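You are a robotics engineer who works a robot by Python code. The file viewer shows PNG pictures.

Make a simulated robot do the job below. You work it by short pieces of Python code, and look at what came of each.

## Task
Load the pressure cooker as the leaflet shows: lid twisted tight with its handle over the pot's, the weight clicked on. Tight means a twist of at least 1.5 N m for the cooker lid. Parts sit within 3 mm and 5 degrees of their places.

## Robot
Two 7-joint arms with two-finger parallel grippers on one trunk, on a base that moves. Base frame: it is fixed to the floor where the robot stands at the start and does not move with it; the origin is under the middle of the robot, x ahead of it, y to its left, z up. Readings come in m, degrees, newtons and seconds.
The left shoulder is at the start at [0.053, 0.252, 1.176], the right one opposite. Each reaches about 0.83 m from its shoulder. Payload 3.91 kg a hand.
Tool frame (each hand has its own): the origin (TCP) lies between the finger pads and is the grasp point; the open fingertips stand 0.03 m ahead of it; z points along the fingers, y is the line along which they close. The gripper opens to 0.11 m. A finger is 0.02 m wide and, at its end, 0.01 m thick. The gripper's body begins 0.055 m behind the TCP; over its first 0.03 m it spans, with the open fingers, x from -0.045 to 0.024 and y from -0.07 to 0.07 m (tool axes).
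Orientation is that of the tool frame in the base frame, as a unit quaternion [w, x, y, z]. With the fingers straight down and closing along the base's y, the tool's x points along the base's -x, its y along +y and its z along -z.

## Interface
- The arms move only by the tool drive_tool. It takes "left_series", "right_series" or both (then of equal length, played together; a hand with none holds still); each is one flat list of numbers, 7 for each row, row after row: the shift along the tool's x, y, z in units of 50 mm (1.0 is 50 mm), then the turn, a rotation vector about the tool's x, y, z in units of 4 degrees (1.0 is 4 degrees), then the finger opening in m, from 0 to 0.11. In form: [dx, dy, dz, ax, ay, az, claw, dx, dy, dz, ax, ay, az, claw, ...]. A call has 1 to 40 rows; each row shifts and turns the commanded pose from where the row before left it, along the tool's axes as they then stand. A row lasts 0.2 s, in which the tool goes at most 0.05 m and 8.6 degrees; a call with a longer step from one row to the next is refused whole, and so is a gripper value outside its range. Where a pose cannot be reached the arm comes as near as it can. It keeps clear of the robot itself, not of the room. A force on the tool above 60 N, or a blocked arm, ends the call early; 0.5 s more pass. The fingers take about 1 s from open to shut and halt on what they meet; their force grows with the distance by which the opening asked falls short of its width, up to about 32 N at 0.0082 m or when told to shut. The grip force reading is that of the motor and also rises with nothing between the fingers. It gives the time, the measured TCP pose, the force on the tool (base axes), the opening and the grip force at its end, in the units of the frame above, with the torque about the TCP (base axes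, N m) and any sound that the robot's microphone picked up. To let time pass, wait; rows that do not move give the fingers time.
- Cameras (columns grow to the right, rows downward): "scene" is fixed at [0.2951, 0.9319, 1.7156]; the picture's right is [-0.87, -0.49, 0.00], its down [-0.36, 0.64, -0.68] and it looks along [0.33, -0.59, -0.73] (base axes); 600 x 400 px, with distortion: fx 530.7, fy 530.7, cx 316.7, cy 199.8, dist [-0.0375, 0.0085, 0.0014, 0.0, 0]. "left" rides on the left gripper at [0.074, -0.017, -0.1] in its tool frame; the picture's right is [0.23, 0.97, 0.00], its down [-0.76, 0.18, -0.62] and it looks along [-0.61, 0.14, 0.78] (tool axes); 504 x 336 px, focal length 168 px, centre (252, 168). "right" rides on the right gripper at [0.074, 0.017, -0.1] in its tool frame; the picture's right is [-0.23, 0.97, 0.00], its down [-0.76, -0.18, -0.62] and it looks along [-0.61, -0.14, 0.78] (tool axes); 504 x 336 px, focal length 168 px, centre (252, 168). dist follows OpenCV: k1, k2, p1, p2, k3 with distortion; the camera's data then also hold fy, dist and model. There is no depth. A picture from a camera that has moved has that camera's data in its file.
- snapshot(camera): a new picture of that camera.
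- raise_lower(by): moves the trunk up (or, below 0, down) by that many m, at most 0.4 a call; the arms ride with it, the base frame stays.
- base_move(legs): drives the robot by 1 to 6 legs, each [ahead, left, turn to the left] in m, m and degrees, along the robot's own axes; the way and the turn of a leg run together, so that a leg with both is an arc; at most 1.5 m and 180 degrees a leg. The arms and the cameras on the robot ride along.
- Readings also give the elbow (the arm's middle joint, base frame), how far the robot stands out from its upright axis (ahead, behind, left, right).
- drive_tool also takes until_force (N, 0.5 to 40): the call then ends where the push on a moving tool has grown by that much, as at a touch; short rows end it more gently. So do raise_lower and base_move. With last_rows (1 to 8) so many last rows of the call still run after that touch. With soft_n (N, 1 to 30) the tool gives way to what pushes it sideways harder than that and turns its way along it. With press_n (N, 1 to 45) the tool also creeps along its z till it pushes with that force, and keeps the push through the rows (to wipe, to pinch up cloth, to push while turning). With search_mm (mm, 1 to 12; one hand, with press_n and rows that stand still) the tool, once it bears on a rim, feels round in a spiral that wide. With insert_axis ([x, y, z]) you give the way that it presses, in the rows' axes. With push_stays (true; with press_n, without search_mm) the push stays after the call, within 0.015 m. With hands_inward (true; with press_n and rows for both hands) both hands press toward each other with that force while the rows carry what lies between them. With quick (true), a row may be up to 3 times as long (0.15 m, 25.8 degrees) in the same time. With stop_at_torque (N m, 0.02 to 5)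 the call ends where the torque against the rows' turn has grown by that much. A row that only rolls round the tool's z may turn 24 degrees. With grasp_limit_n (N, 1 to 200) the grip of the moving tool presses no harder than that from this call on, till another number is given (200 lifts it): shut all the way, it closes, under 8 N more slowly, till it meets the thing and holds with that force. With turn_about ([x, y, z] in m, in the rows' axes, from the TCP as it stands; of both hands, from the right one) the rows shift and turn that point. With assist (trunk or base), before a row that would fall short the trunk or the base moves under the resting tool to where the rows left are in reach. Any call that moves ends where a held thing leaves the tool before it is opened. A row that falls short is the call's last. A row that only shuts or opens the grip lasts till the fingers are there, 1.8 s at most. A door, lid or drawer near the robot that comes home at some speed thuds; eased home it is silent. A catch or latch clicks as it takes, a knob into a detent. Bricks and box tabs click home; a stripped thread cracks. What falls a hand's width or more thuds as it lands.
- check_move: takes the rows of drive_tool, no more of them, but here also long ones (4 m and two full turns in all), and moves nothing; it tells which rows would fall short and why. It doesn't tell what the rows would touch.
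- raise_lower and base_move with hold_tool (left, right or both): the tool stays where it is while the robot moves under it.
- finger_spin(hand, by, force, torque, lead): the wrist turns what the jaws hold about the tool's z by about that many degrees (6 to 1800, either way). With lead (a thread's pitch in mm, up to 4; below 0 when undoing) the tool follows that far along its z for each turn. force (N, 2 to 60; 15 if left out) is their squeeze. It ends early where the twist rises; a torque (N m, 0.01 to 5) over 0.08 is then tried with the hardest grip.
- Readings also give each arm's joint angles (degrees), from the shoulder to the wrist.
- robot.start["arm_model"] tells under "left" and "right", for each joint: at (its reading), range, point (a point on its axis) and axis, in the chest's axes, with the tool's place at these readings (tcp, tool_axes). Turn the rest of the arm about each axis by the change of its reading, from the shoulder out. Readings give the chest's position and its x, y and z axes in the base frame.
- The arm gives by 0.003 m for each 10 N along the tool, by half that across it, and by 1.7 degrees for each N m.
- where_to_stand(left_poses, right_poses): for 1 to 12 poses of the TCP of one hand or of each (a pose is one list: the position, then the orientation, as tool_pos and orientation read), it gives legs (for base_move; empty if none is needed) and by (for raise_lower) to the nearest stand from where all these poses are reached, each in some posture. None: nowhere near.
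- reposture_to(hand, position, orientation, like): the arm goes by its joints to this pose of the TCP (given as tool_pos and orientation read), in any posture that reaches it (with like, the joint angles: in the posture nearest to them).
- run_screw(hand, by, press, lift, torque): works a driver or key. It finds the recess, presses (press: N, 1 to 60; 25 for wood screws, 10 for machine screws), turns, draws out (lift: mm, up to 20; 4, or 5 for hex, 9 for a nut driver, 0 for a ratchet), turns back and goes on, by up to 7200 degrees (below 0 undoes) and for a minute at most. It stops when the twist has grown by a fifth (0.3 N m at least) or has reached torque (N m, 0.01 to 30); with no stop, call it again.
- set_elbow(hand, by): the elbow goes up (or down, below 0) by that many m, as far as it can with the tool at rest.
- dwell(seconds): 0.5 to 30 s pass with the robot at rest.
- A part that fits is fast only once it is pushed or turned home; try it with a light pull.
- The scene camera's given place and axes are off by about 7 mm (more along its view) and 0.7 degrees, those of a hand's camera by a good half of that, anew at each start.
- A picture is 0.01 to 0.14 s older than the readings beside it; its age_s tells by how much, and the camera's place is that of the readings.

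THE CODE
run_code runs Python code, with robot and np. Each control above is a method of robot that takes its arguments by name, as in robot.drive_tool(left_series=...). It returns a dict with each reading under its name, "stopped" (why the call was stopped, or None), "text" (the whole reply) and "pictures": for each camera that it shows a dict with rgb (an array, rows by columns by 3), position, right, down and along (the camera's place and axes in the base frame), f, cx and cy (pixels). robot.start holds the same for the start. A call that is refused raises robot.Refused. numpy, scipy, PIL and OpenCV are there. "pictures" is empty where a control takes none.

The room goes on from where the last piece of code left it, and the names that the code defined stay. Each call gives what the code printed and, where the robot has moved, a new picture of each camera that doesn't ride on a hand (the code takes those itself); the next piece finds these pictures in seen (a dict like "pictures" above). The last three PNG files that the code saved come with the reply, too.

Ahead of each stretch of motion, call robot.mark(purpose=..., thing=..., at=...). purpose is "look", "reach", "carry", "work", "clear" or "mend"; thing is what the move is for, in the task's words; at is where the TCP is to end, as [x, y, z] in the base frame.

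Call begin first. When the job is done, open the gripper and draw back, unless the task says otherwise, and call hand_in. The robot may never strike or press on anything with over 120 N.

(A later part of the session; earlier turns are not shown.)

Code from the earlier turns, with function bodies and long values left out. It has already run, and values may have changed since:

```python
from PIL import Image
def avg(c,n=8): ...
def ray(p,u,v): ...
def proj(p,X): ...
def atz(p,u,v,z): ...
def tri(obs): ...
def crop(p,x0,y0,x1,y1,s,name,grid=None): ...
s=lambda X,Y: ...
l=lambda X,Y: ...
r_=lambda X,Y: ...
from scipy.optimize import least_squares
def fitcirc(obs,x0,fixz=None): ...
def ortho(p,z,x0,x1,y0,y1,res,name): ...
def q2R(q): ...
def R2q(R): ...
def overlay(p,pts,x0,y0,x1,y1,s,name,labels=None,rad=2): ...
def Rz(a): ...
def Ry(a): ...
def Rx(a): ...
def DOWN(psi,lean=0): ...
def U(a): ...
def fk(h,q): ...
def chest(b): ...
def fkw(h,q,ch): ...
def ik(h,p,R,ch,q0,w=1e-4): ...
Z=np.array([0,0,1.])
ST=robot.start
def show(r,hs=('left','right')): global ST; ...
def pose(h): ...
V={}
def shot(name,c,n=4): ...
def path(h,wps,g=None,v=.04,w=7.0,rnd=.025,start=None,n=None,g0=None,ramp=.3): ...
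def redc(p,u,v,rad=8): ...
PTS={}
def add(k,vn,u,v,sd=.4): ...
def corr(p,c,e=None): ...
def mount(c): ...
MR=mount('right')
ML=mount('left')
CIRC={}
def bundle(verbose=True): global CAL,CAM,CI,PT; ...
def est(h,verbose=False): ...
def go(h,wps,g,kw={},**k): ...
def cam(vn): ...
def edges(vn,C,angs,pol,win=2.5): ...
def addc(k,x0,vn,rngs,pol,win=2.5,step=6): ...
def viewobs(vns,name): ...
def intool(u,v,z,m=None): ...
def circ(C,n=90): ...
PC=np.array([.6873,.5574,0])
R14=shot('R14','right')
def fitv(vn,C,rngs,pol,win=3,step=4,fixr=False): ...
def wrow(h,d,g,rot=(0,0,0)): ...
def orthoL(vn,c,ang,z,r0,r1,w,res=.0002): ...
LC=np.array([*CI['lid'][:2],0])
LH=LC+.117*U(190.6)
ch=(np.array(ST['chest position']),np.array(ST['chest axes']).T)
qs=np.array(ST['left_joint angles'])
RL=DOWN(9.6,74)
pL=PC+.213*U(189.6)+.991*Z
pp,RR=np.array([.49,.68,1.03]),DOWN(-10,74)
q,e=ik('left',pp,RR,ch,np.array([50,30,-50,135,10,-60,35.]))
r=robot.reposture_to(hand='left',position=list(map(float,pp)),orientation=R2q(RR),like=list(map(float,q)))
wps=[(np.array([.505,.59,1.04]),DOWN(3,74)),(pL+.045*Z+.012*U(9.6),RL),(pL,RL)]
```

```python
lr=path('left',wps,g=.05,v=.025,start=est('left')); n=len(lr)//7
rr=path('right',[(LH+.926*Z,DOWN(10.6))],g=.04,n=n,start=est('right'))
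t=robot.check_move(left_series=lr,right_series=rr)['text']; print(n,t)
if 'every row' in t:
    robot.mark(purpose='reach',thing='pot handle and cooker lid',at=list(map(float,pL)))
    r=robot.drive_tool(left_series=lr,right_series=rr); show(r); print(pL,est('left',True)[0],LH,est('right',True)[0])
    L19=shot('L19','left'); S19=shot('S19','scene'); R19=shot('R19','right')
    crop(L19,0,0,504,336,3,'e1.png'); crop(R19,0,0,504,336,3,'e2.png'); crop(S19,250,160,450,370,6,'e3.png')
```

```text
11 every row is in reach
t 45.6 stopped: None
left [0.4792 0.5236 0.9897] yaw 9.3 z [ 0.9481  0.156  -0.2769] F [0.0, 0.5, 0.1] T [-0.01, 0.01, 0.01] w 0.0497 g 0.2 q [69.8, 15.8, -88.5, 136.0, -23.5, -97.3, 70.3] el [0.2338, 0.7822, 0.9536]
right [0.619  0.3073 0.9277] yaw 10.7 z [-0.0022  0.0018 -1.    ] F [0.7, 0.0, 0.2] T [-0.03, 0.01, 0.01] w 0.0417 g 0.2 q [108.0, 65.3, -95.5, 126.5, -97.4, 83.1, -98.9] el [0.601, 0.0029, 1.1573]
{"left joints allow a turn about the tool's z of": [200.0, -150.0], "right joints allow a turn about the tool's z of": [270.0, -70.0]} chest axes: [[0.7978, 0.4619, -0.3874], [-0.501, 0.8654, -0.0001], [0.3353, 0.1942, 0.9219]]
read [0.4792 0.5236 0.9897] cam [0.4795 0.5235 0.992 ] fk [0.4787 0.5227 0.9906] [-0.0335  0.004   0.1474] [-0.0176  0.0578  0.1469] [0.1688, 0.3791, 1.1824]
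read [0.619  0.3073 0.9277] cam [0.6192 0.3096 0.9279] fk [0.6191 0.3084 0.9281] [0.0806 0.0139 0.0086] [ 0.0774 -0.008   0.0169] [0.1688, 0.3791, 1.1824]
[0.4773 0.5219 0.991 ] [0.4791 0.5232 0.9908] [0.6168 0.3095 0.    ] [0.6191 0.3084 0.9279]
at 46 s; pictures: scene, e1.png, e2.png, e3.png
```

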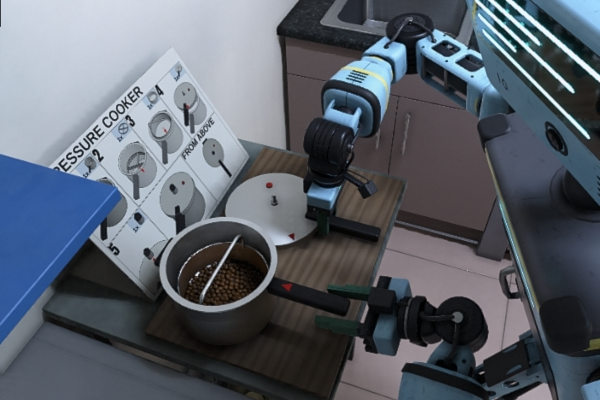

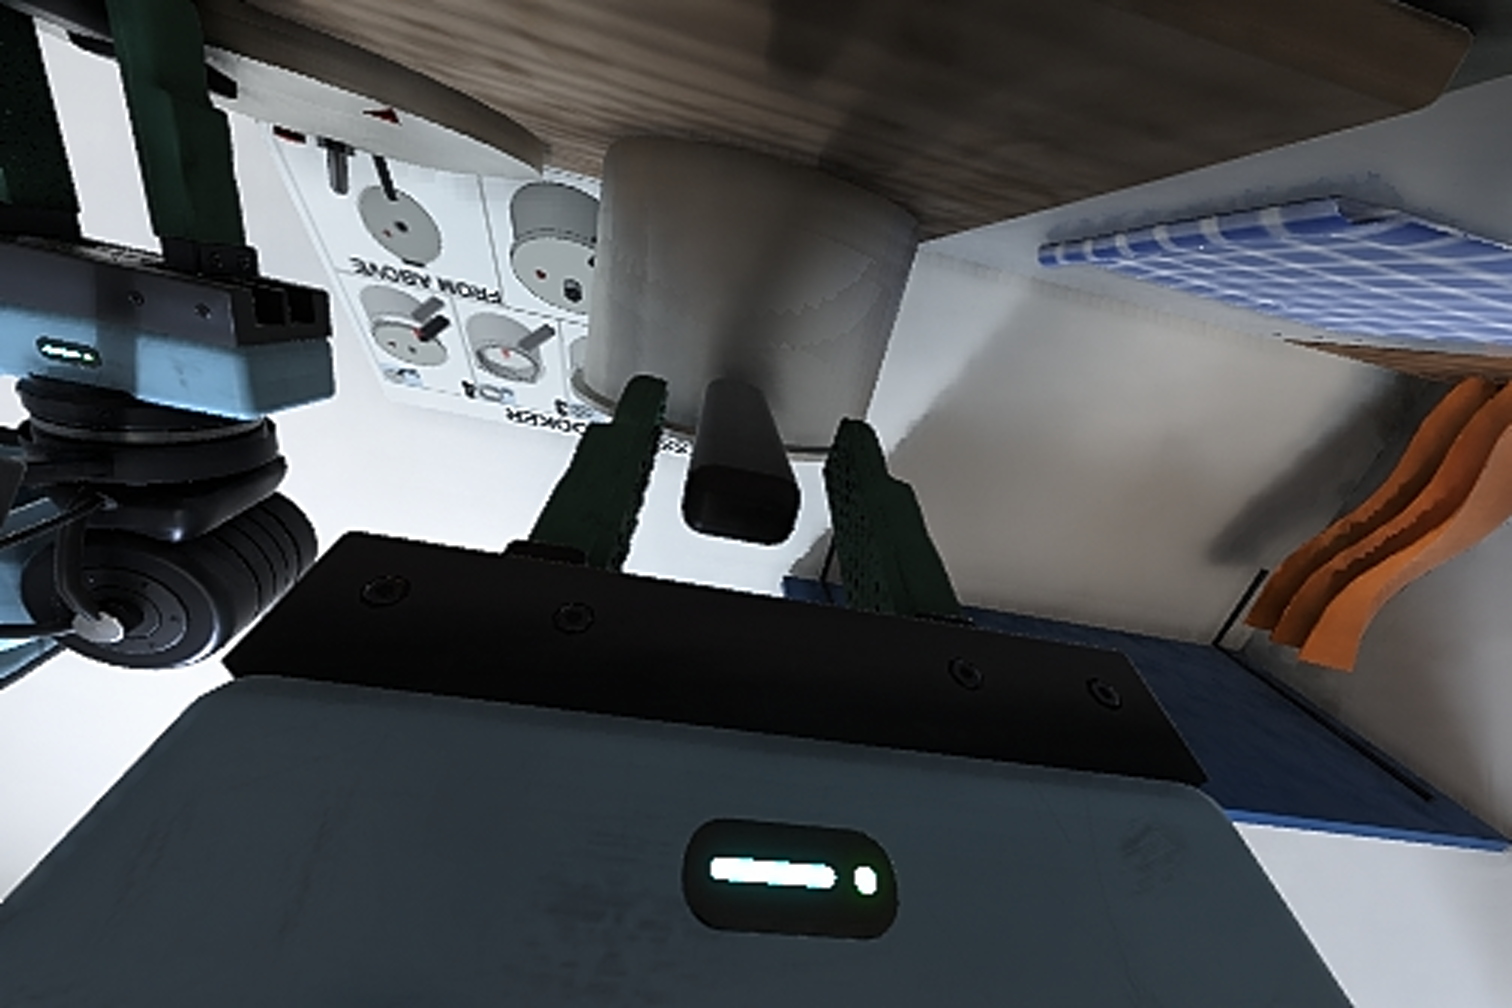

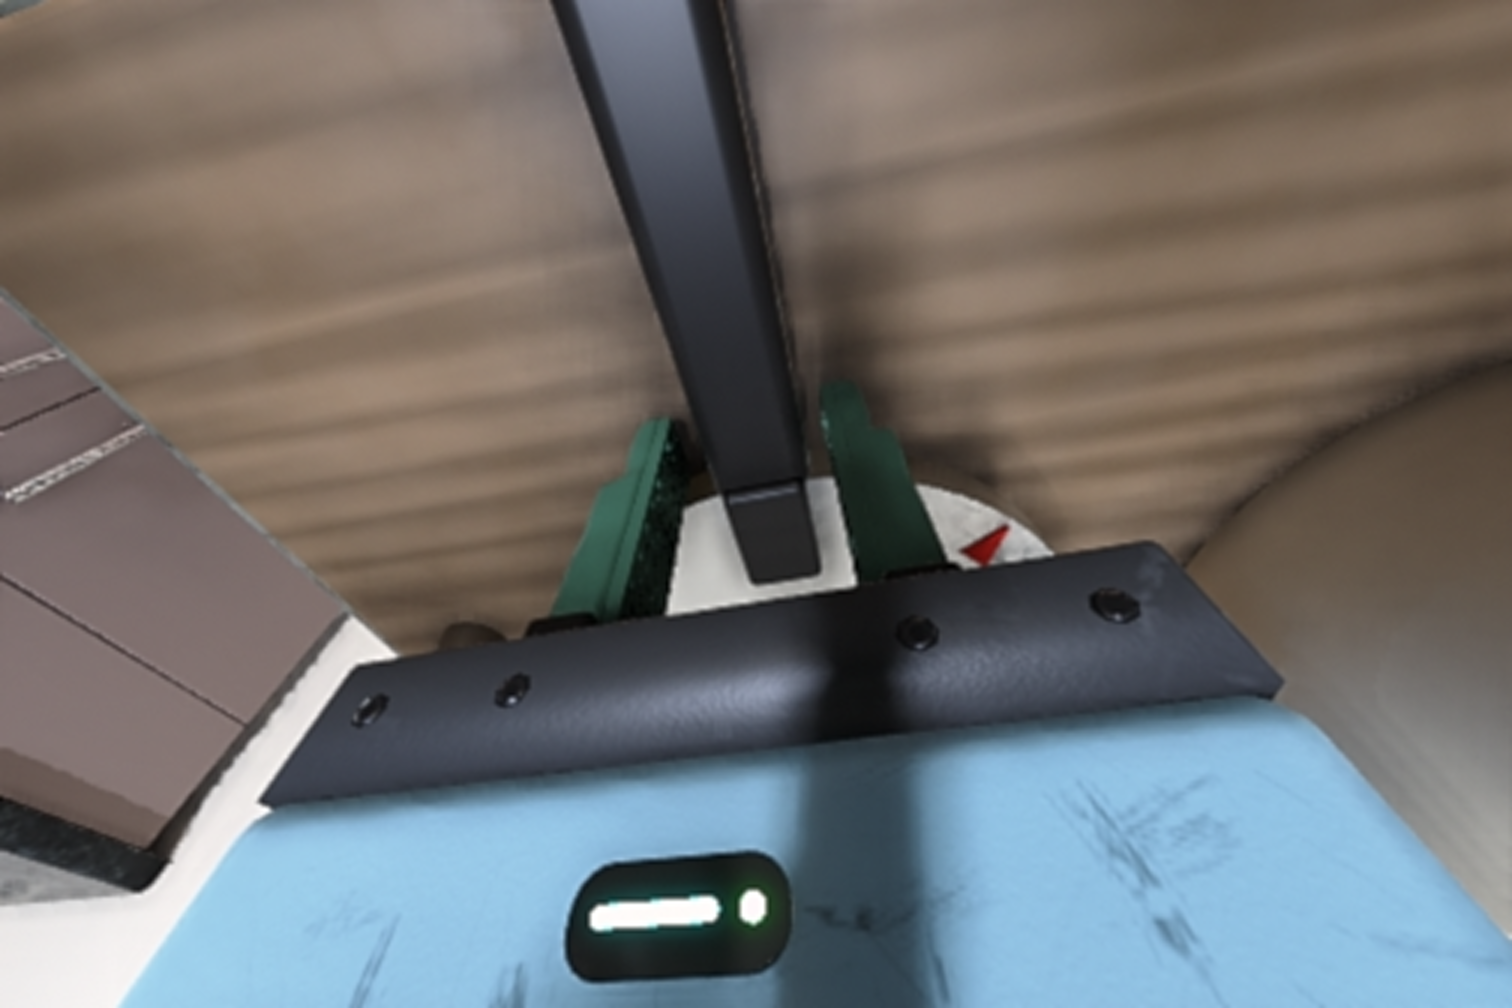

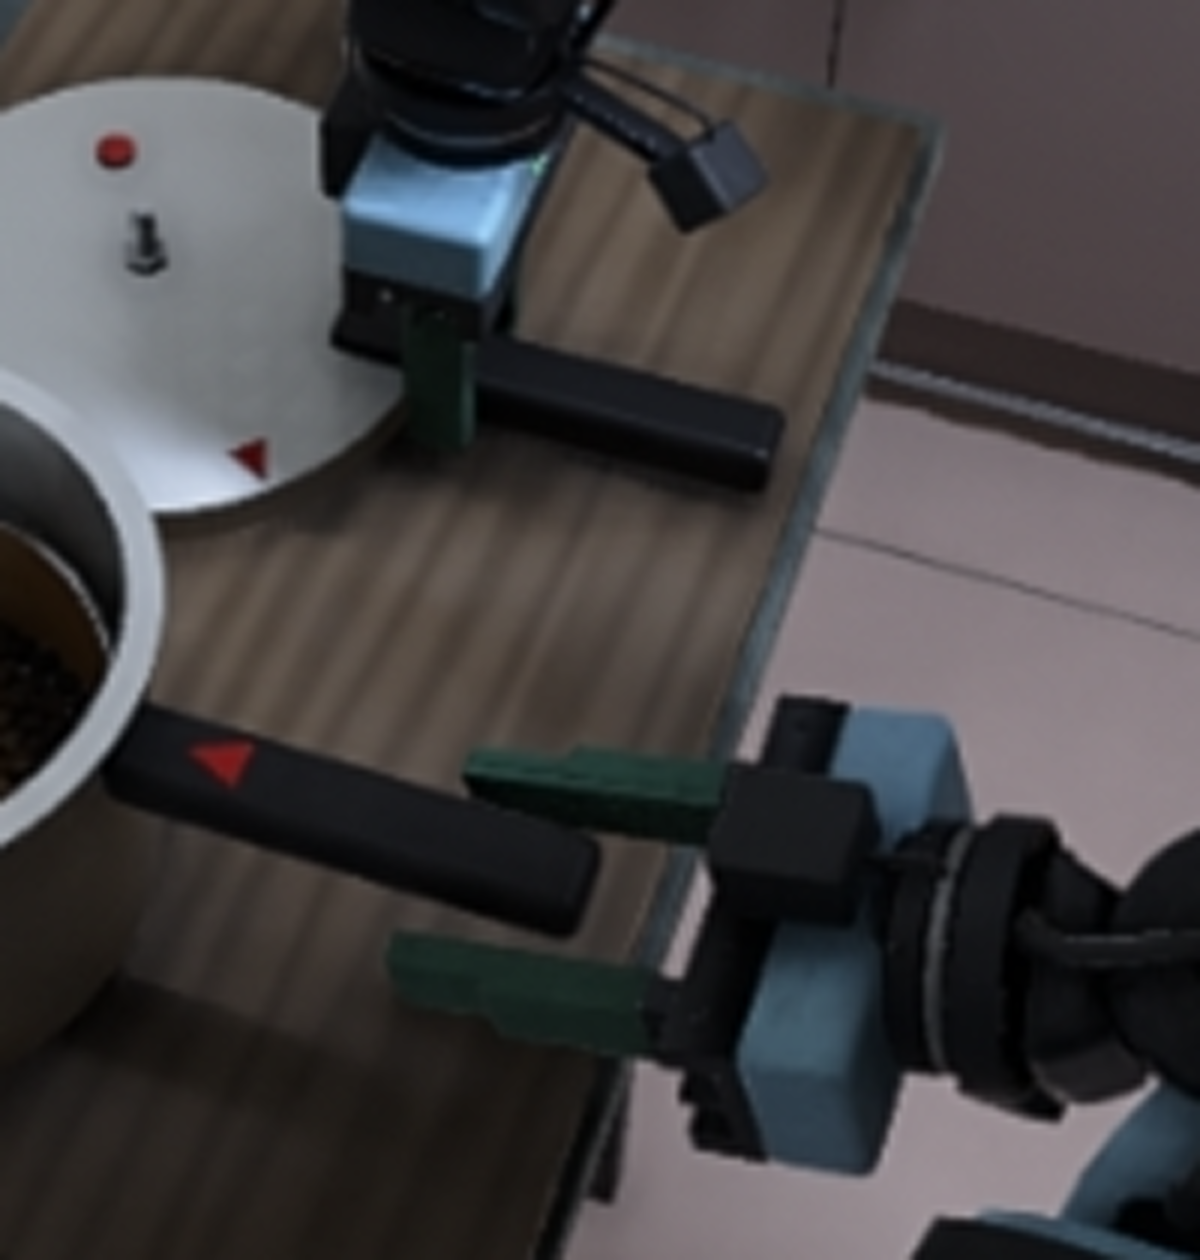

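```python
def gam(p,g=.5): q=dict(p); q['rgb']=((p['rgb']/255.)**g*255).astype(np.uint8); return q
crop(gam(L19),170,110,330,215,9,'e1.png',10)
Image.fromarray(np.vstack([orthoL('R19',LC,190.6,.914,0,.25,.04),orthoL('S19',PC,189.6,1.0015,0.03,.28,.05)])).save('e2.png')
print('vent top',tri([(cam('L18'),306/3,115/3),(cam('L19'),338/3,192/3),(cam('S0'),140+803/6,130+398/6),(cam('R9'),60+155/4,548/4),(cam('R10'),1093/3,504/3)]))
print('shelf',tri([(cam('L18'),803/3,577/3),(cam('L19'),784/3,577/3)]))
overlay(gam(cam('L19')),np.r_[circ([*LC[:2],.889,.1018]),circ([*LC[:2],.909,.1018])],0,0,210,90,8,'e3.png')
```

```text
vent top (array([0.7287, 0.3344, 0.9435]), [0.0017, 0.0026, 0.0003, 0.0005, 0.0014])
shelf (array([0.9751, 0.7562, 1.3155]), [0.0014, 0.0014])
at 46 s; pictures: e1.png, e2.png, e3.png
```

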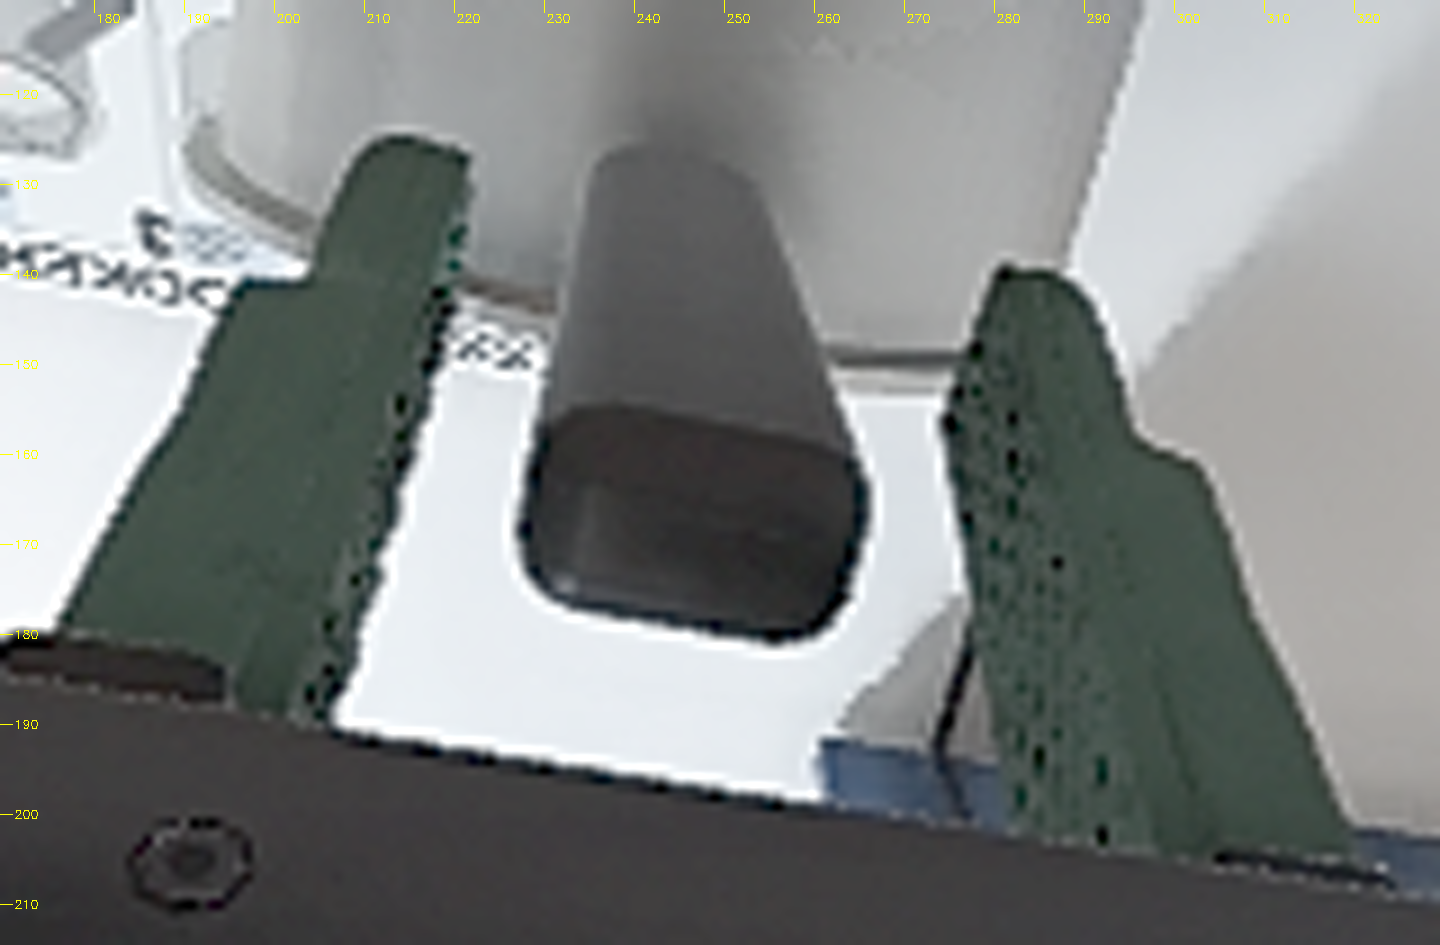

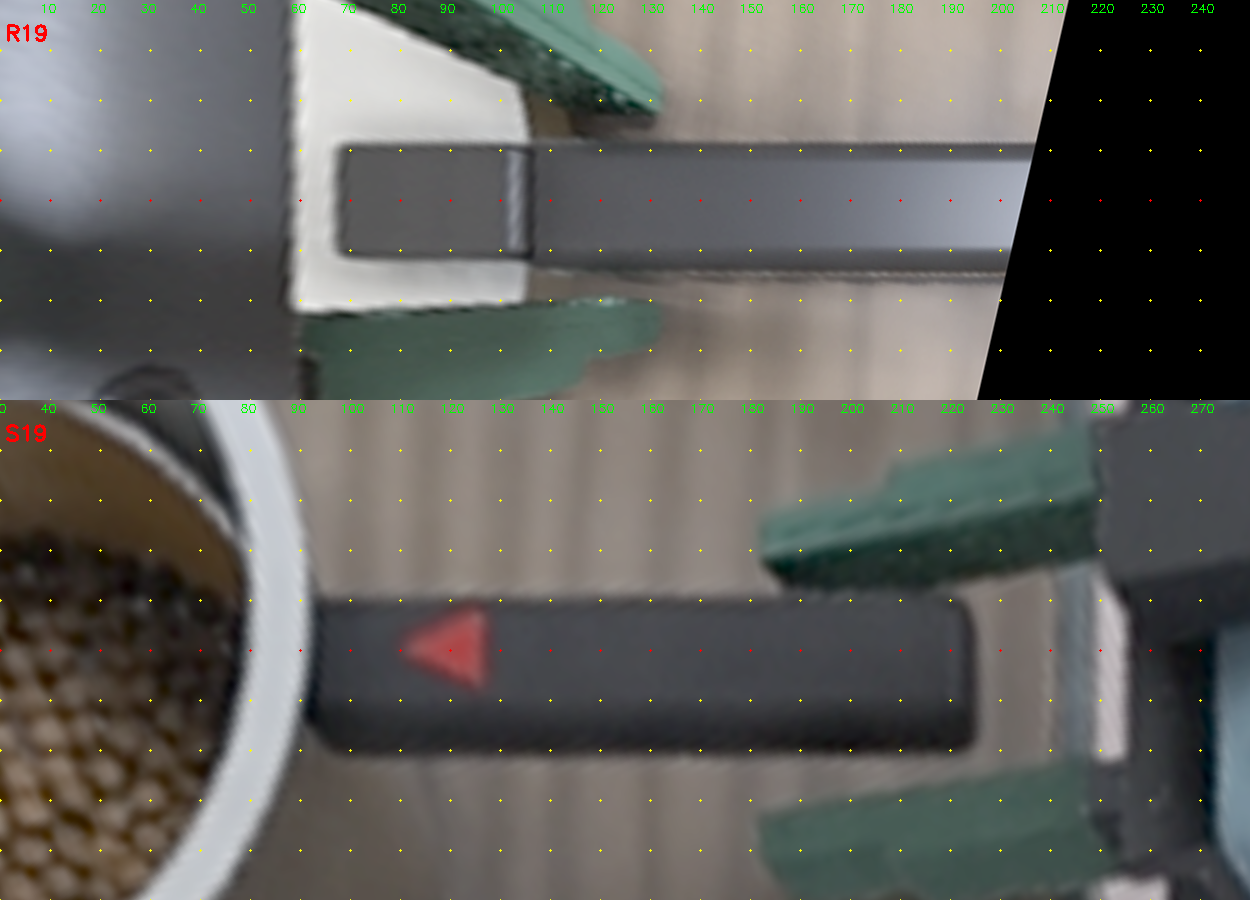

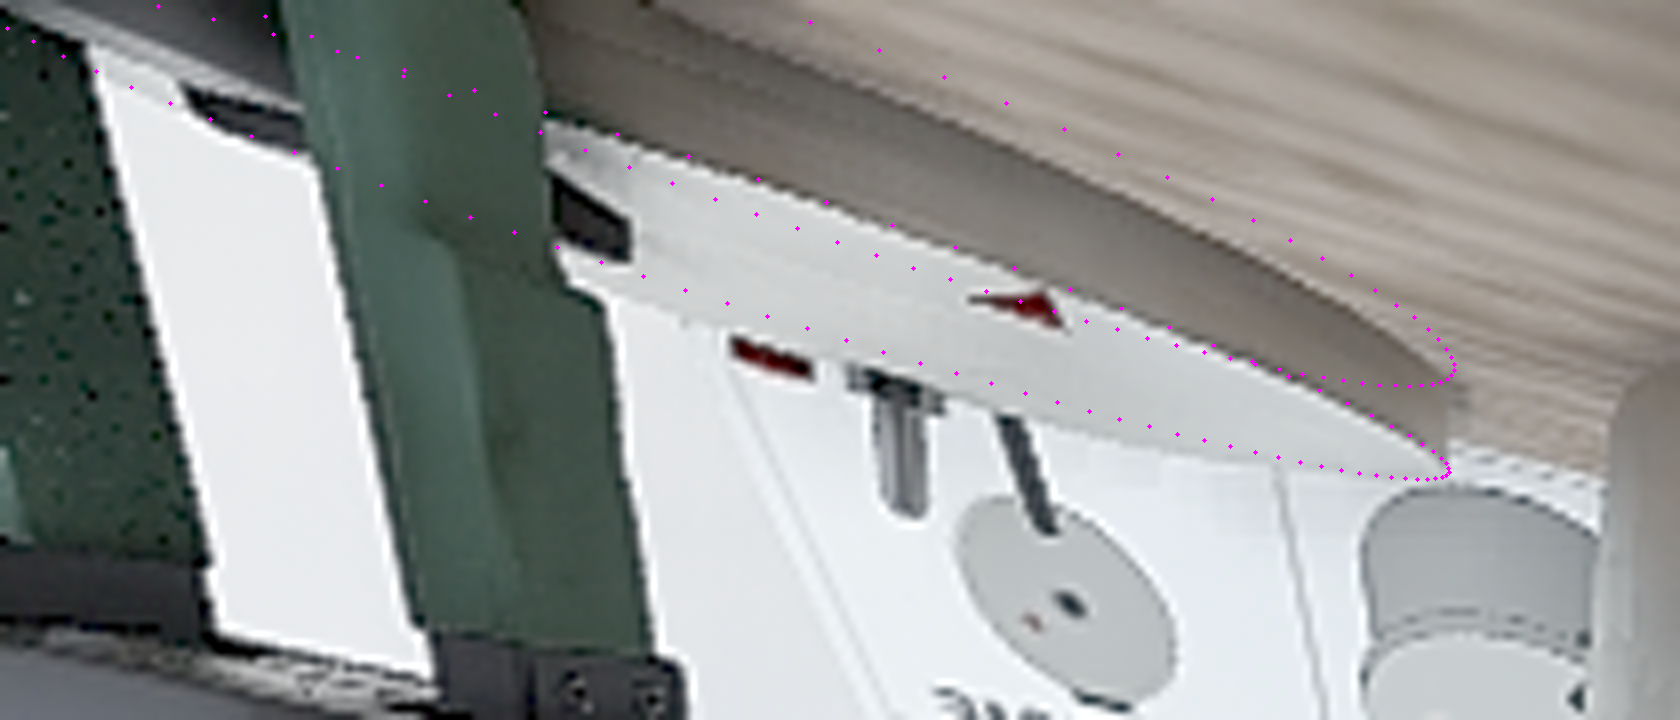

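```python
g=np.array([.0088,.0301,.0005,.0231,.0538,-.0553,-.0739]); c9=lambda X,Y:(170+X/9,110+Y/9); w=.02485+g[2]; W=.055+g[2]
GL=[(c9(471,153),[g[0],-w,g[1]]),(c9(997,264),[g[0],w,g[1]]),(c9(940,415),[-g[0],w,g[1]]),((558/3,357/3),[g[0],-W,g[1]]),((559/3,412/3),[-g[0],-W,g[1]]),((933/3,438/3),[g[0],W,g[1]]),((911/3,486/3),[-g[0],W,g[1]]),
((347/3,530/3),[g[3],-g[4],g[5]]),((1126/3,651/3),[g[3],g[4],g[5]]),((221/3,661/3),[g[3],-g[4],g[6]]),((1209/3,781/3),[g[3],g[4],g[6]])]
for k,vn,u,v in [('lidmark','L19',1030/8,307/8),('valve','L19',772/8,362/8),('vent','L18',306/3,115/3),('vent','L19',908/8,516/8),('vent','S0',140+803/6,130+400/6),('vent','R9',60+157/4,547/4),('vent','R10',1092/3,503/3),('boardc2','R13',338/3,163/3),('boardc2','R14',163/3,185/3)]: add(k,vn,u,v,.6 if k!='boardc2' else 1.2)
add('lidmark','R19',*redc(R19,988/3,548/3,12),.6); add('potmark','R14',*redc(R14,395/3,496/3,12),.4); add('boardc','R17',41/3,108/3,1.2)
del PTS['lidmark']['L0']
CIRC['lid']['obs']=[o for o in CIRC['lid']['obs'] if abs(np.linalg.norm(atz(cam(o[0]),o[1],o[2],CI['lid'][2])[:2]-CI['lid'][:2])-CI['lid'][3])<.0015]
import inspect
_ls=least_squares
def least_squares(f,x0,**k):
    if len(x0)>50:
        f0=f; f=lambda x:np.r_[f0(x),((proj(corr(ML,x[6:12]),np.array([b for _,b in GL]))-np.array([a for a,_ in GL]))/.8).ravel()]
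    return _ls(f,x0,**k)
bundle()
ml=corr(ML,CAL[1]); print((proj(ml,np.array([b for _,b in GL]))-np.array([a for a,_ in GL])).round(1).ravel())
for z in [-.008,-.01,-.012]: print('pot handle end in left tool',atz(ml,*c9(519,520),z),atz(ml,*c9(869,510),z),atz(ml,*c9(680,630),z))
mr=corr(MR,CAL[2]); print('lid handle in right tool',[atz(mr,u/3,v/3,.014) for u,v in [(722,494),(803,479),(551,0),(718,0)]])
```

```text
grip [ 0.3  0.2  0.7  1.2  0.9  0.7  1.5  0.1  0.  -1.9  0.6 -1.2 -0.3  1.4 -0.6  1.4 -2.  -0.7  0.2  0.2  0.7 -0.7]
trivc [0.6033 0.2065 0.9057] [ 0.1 -0.2 -0.7 -0.4  0.4  0.2  0.4 -0.7  0.6 -0.3 -1.2  0.3  0.7  0. ]
triv-x [0.5299 0.1948 0.9066] [-0.3  0.6  0.8  0.2 -0.5 -1.  -0.3  0.4]
triv+x [0.6771 0.2192 0.9055] [ 0.2 -0.8  0.6 -0.1  0.   0.1  1.2  0.2  0.  -0.1 -0.1 -0.6 -0.2  0.4]
triv-y [0.6162 0.1331 0.9058] [-0.5  0.  -0.4 -0.5  2.4 -0.6  0.2 -0.8  0.8 -0.3 -1.3  1.1]
triv+y [0.5908 0.2802 0.9061] [-1.9  0.1  0.7  0.4 -2.4  0.4 -0.6  0.3  0.2  0.2 -0.1 -0.9]
boardc [0.5342 0.1108 0.8878] [ 0.4 -0.3  0.3  0.6 -0.3 -0.3 -0.1 -0.4 -0.3 -0.4  0.6  0.3 -0.1  0. ]
boardc2 [0.445  0.6201 0.8862] [-0.2  1.1  0.   1.5 -1.3 -0.4 -1.8  1.4 -0.5 -0.6 -0.8  0.9 -0.6 -0.4]
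potmark [0.5683 0.5369 1.0017] [ 0.1  0.2 -0.2  0.1 -0.  -0.2  0.1 -0.5  0.3 -0.  -0.1  0.5 -0.2  0.4]
lidmark [0.6583 0.3819 0.9112] [ 0.3 -0.1  0.3  0.5  0.6 -0.4  0.1  0.2 -0.7 -0.3 -0.7  0.  -0.7  0.6]
valve [0.7694 0.2919 0.9204] [-0.  -0.5 -0.4  0.8  0.1  1.2  0.2 -1.5  0.7 -1.5  0.7  0.7 -0.6 -0.2]
trivin [0.6872 0.5563 0.9124] [0.1 0.2 0.3 0. ]
vent [0.7285 0.3348 0.9434] [-0.7  0.2  1.8 -0.9  0.4  0.3  0.   0.2  0.   1.3]
po [0.6878 0.5576 1.0159 0.0963]  R10:-0.1/0.2 R9:0.0/0.2 R1:0.4/1.2 L1:-0.2/0.3 S0:-0.1/0.2
pi [0.6874 0.5577 1.0162 0.0856]  R0:0.1/2.0 R10:0.2/0.1 R9:-0.0/0.6 R1:-0.6/0.4 L1:0.1/0.4 R6:-0.2/1.1 S0:0.0/0.3
lid [0.732  0.331  0.9076 0.1018]  R3:-0.0/0.2 R10:-0.0/0.4 R9:0.0/0.3 R1:-0.0/0.5 R6:-0.2/0.2 S0:0.0/0.3 R2:0.3/0.3
pan [0.5573 0.4295 0.9467 0.0772]  R10:-0.0/0.4 R1:-0.1/0.7 S0:0.3/1.2 R2:-0.1/0.4
[[ 0.0058  0.0011 -0.0045  0.0059 -0.0051 -0.0029]
 [ 0.0026  0.0011 -0.0005  0.002  -0.0053  0.0004]
 [ 0.0005  0.0001  0.0014  0.0015  0.0038  0.0015]] [ 0.0088  0.0297  0.0005  0.023   0.054  -0.0557 -0.0743]
sd [[0.0019 0.0019 0.0018 0.0018 0.0018 0.002 ]
 [0.0002 0.0002 0.0002 0.0017 0.0015 0.0015]
 [0.0002 0.0004 0.0006 0.0014 0.0011 0.0011]]
[ 0.3  0.3 -0.6  0.1 -0.3 -0.5 -0.3  0.5 -0.3  1.   0.9  0.1  0.2 -0.6  0.6 -0.4 -0.8 -0.1 -0.2  0.2  0.5 -0.1]
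pot handle end in left tool [-0.0023 -0.0151 -0.008 ] [ 0.0049  0.0115 -0.008 ] [-0.0109 -0.0004 -0.008 ]
pot handle end in left tool [-0.0007 -0.0151 -0.01  ] [ 0.0064  0.0109 -0.01  ] [-0.0091 -0.0007 -0.01  ]
pot handle end in left tool [ 0.001  -0.0151 -0.012 ] [ 0.0079  0.0104 -0.012 ] [-0.0073 -0.001  -0.012 ]
lid handle in right tool [array([-0.0094, -0.011 ,  0.014 ]), array([-0.0095,  0.0122,  0.014 ]), array([ 0.0924, -0.0111,  0.014 ]), array([0.0864, 0.0148, 0.014 ])]
at 46 s; pictures: none, as the robot has not moved
```

```python
LC=np.array([*CI['lid'][:2],0])
ax=[LC+z*Z for z in np.arange(.91,.946,.005)]
overlay(gam(cam('L19'),1.3),np.r_[circ([*LC[:2],.8875,.1018]),circ([*LC[:2],.9076,.1018]),ax,circ([*PC[:2],.8875,.088]),circ([*PC[:2],1.016,.096])],0,0,320,160,5,'e1.png')
ims=[]
for vn in ['S17','R2','R6','R9','R10','L18','L19','R1']:
    u,v=proj(cam(vn),LC+.928*Z)[0].astype(int); overlay(cam(vn),np.array(ax),u-18,v-18,u+18,v+18,11,'/tmp/t.png'); ims.append(np.array(Image.open('/tmp/t.png')))
Image.fromarray(np.vstack([np.hstack(ims[:4]),np.hstack(ims[4:])])).save('e2.png')
def fit3(obs,x0):
    rs=[ray(*o) for o in obs]; O=np.array([a for a,_ in rs]); D=np.array([b for _,b in rs])
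    def f(x):
        n=np.array([x[4],x[5],1]); t=((x[:3]-O)@n)/(D@n); return np.linalg.norm(O+D*t[:,None]-x[:3],axis=1)-x[3]
    r=_ls(f,np.r_[x0,0,0],loss='soft_l1',f_scale=.0004); return r.x,r.fun.std()
print(fit3([(cam(o[0]),o[1],o[2]) for o in CIRC['lid']['obs']],CI['lid']))
Image.fromarray(np.hstack([ortho(cam(v),.9076,LC[0]-.12,LC[0]+.12,LC[1]-.12,LC[1]+.12,.0003,None) for v in ['S13','R2']])).save('e3.png')
```

```text
(array([ 0.7318,  0.3309,  0.9076,  0.1017, -0.0039, -0.0024]), np.float64(0.00031184679014874804))
at 46 s; pictures: t.png, e2.png, e3.png
```

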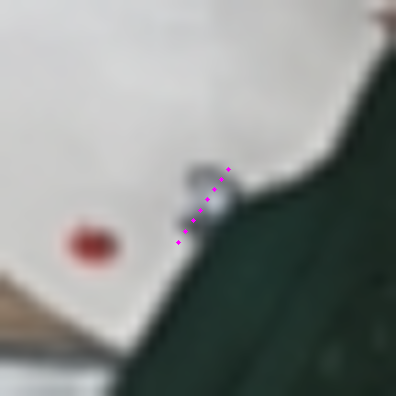

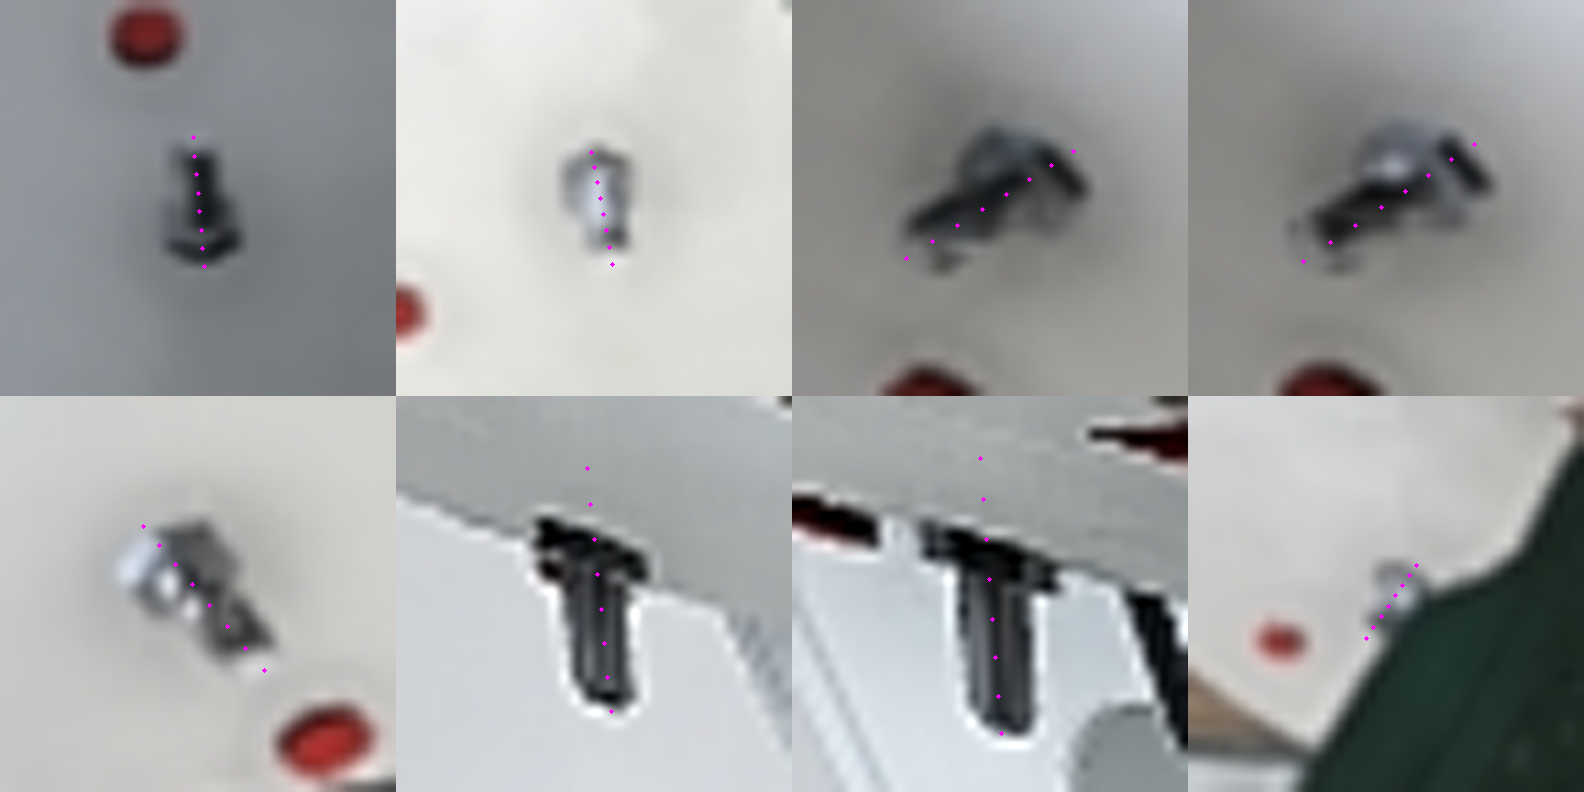

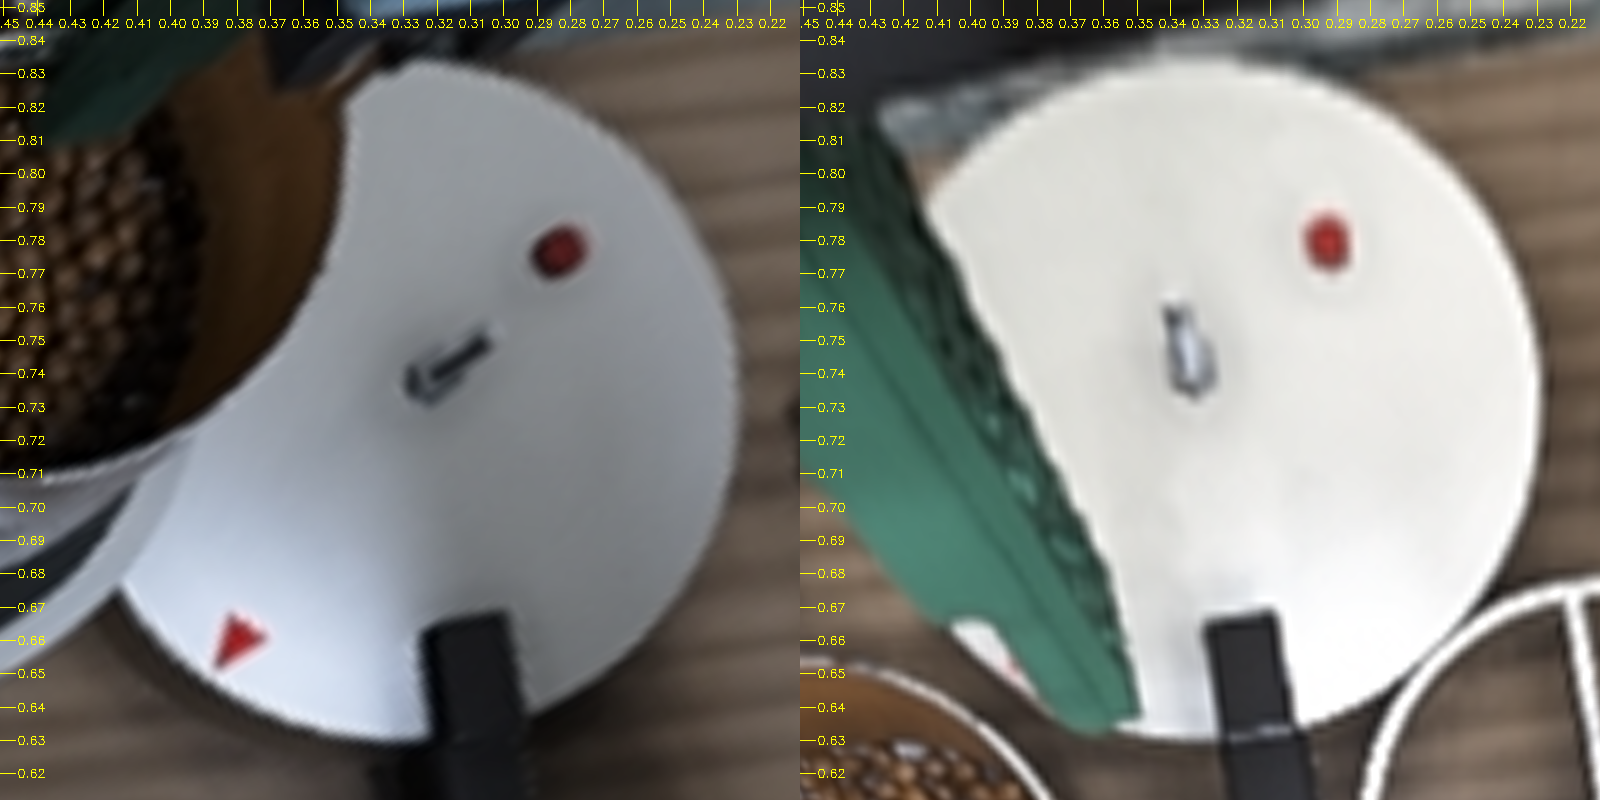

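View /workdir/runs/start0/e1.png

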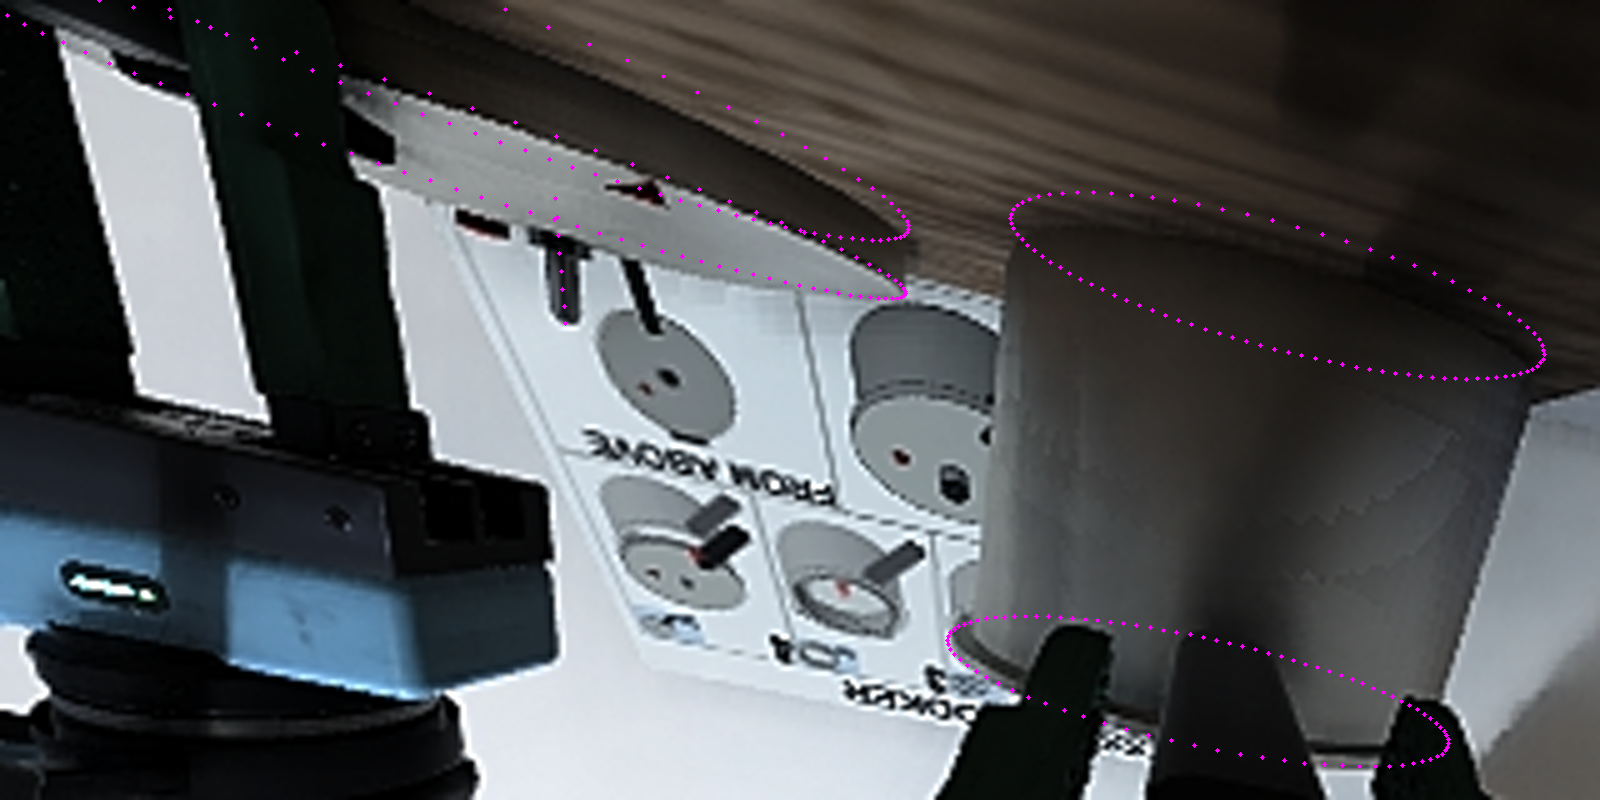

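```python
del PTS['vent']; bundle(False); print(CI)
dl=(-.0017*U(99.6)-.003*Z)/2; dr=(.0006*U(100.6)-.001*U(10.6)-.0018*Z)/2
lr=wrow('left',dl,.042)+wrow('left',dl,.034)+[0,0,0,0,0,0,.03]+[0,0,0,0,0,0,.026]+[0,0,0,0,0,0,.022]+[0]*7
rr=wrow('right',dr,.038)+wrow('right',dr,.034)+[0,0,0,0,0,0,.03]+[0,0,0,0,0,0,.026]+[0,0,0,0,0,0,.022]+[0]*7
r=robot.drive_tool(left_series=lr,right_series=rr); show(r); LIDG=est('right',True); print(est('left',True)[0],LIDG[0])
L20=shot('L20','left'); S20=shot('S20','scene'); R20=shot('R20','right')
print('pot',fitv('S20',CI['pi'],[(0,360)],1),fitv('S17',CI['pi'],[(0,360)],1))
print('pan',fitv('S20',[.6855,.5563,.968,.0772],[(-70,55),(205,265)],2,2,2),fitv('S17',[.6855,.5563,.968,.0772],[(-70,55),(205,265)],2,2,2))
print('lid',fitv('S20',CI['lid'],[(265,395),(125,170)],-1),fitv('S17',CI['lid'],[(265,395),(125,170)],-1))
def mk(vn,X,rad=6):
    u,v=proj(cam(vn),X)[0]; u,v=redc(V[vn],u,v,rad); u,v=redc(V[vn],u,v,rad); return atz(cam(vn),u,v,X[2])
print('marks',mk('S20',PT['potmark']),mk('S17',PT['potmark']),mk('S20',PT['lidmark']),mk('S17',PT['lidmark']))
crop(gam(L20,.7),0,0,504,336,3,'e1.png'); crop(R20,0,0,504,336,3,'e2.png')
```

```text
{'po': array([0.6878, 0.5576, 1.0158, 0.0963]), 'pi': array([0.6873, 0.5577, 1.0162, 0.0856]), 'lid': array([0.732 , 0.331 , 0.9075, 0.1018]), 'pan': array([0.5573, 0.4295, 0.9467, 0.0772])}
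t 47.7 stopped: None
left [0.4769 0.522  0.9882] yaw 9.9 z [ 0.9465  0.1655 -0.2769] F [1.1, 0.1, 0.1] T [0.02, -0.03, 0.0] w 0.0279 g 32.5 q [69.3, 15.4, -88.9, 135.7, -24.3, -97.6, 70.3] el [0.2339, 0.781, 0.9484]
right [0.6172 0.3091 0.9259] yaw 10.7 z [-0.0042  0.0016 -1.    ] F [1.1, -0.6, 0.2] T [0.06, 0.02, -0.03] w 0.0278 g 31.6 q [107.7, 65.1, -95.7, 126.7, -97.8, 82.9, -98.5] el [0.6002, 0.0062, 1.158]
{'left_mean force': [-0.12, 0.16, 0.05], 'right_mean force': [0.01, 0.25, 0.09], "left joints allow a turn about the tool's z of": [200.0, -150.0], "right joints allow a turn about the tool's z of": [270.0, -70.0]} chest axes: [[0.7978, 0.4619, -0.3875], [-0.501, 0.8654, 0.0], [0.3353, 0.1942, 0.9219]]
read [0.6172 0.3091 0.9259] cam [0.6167 0.3093 0.9264] fk [0.6172 0.309  0.9254] [ 0.0516 -0.0884 -0.0564] [ 0.0297 -0.0991  0.0672] [0.1689, 0.3791, 1.1824]
read [0.4769 0.522  0.9882] cam [0.4776 0.5206 0.9882] fk [0.4776 0.5203 0.988 ] [-0.0713  0.0368 -0.0882] [ 0.0188  0.0707 -0.2031] [0.1689, 0.3791, 1.1824]
[0.4774 0.521  0.9881] [0.617  0.3091 0.9259]
pot (array([0.6876, 0.5577, 1.0162, 0.0856]), 90, 0.14) (array([0.6876, 0.5577, 1.0162, 0.0856]), 90, 0.16)
pan (array([0.6858, 0.5569, 0.968 , 0.0771]), 89, 0.17) (array([0.6859, 0.5568, 0.968 , 0.077 ]), 89, 0.19)
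lid (array([0.7321, 0.3309, 0.9075, 0.1017]), 45, 0.23) (array([0.7321, 0.3309, 0.9075, 0.1017]), 45, 0.22)
marks [0.5685 0.537  1.0016] [0.5684 0.5368 1.0016] [0.6582 0.3815 0.9112] [0.6584 0.382  0.9112]
at 48 s; pictures: scene, e1.png, e2.png
```

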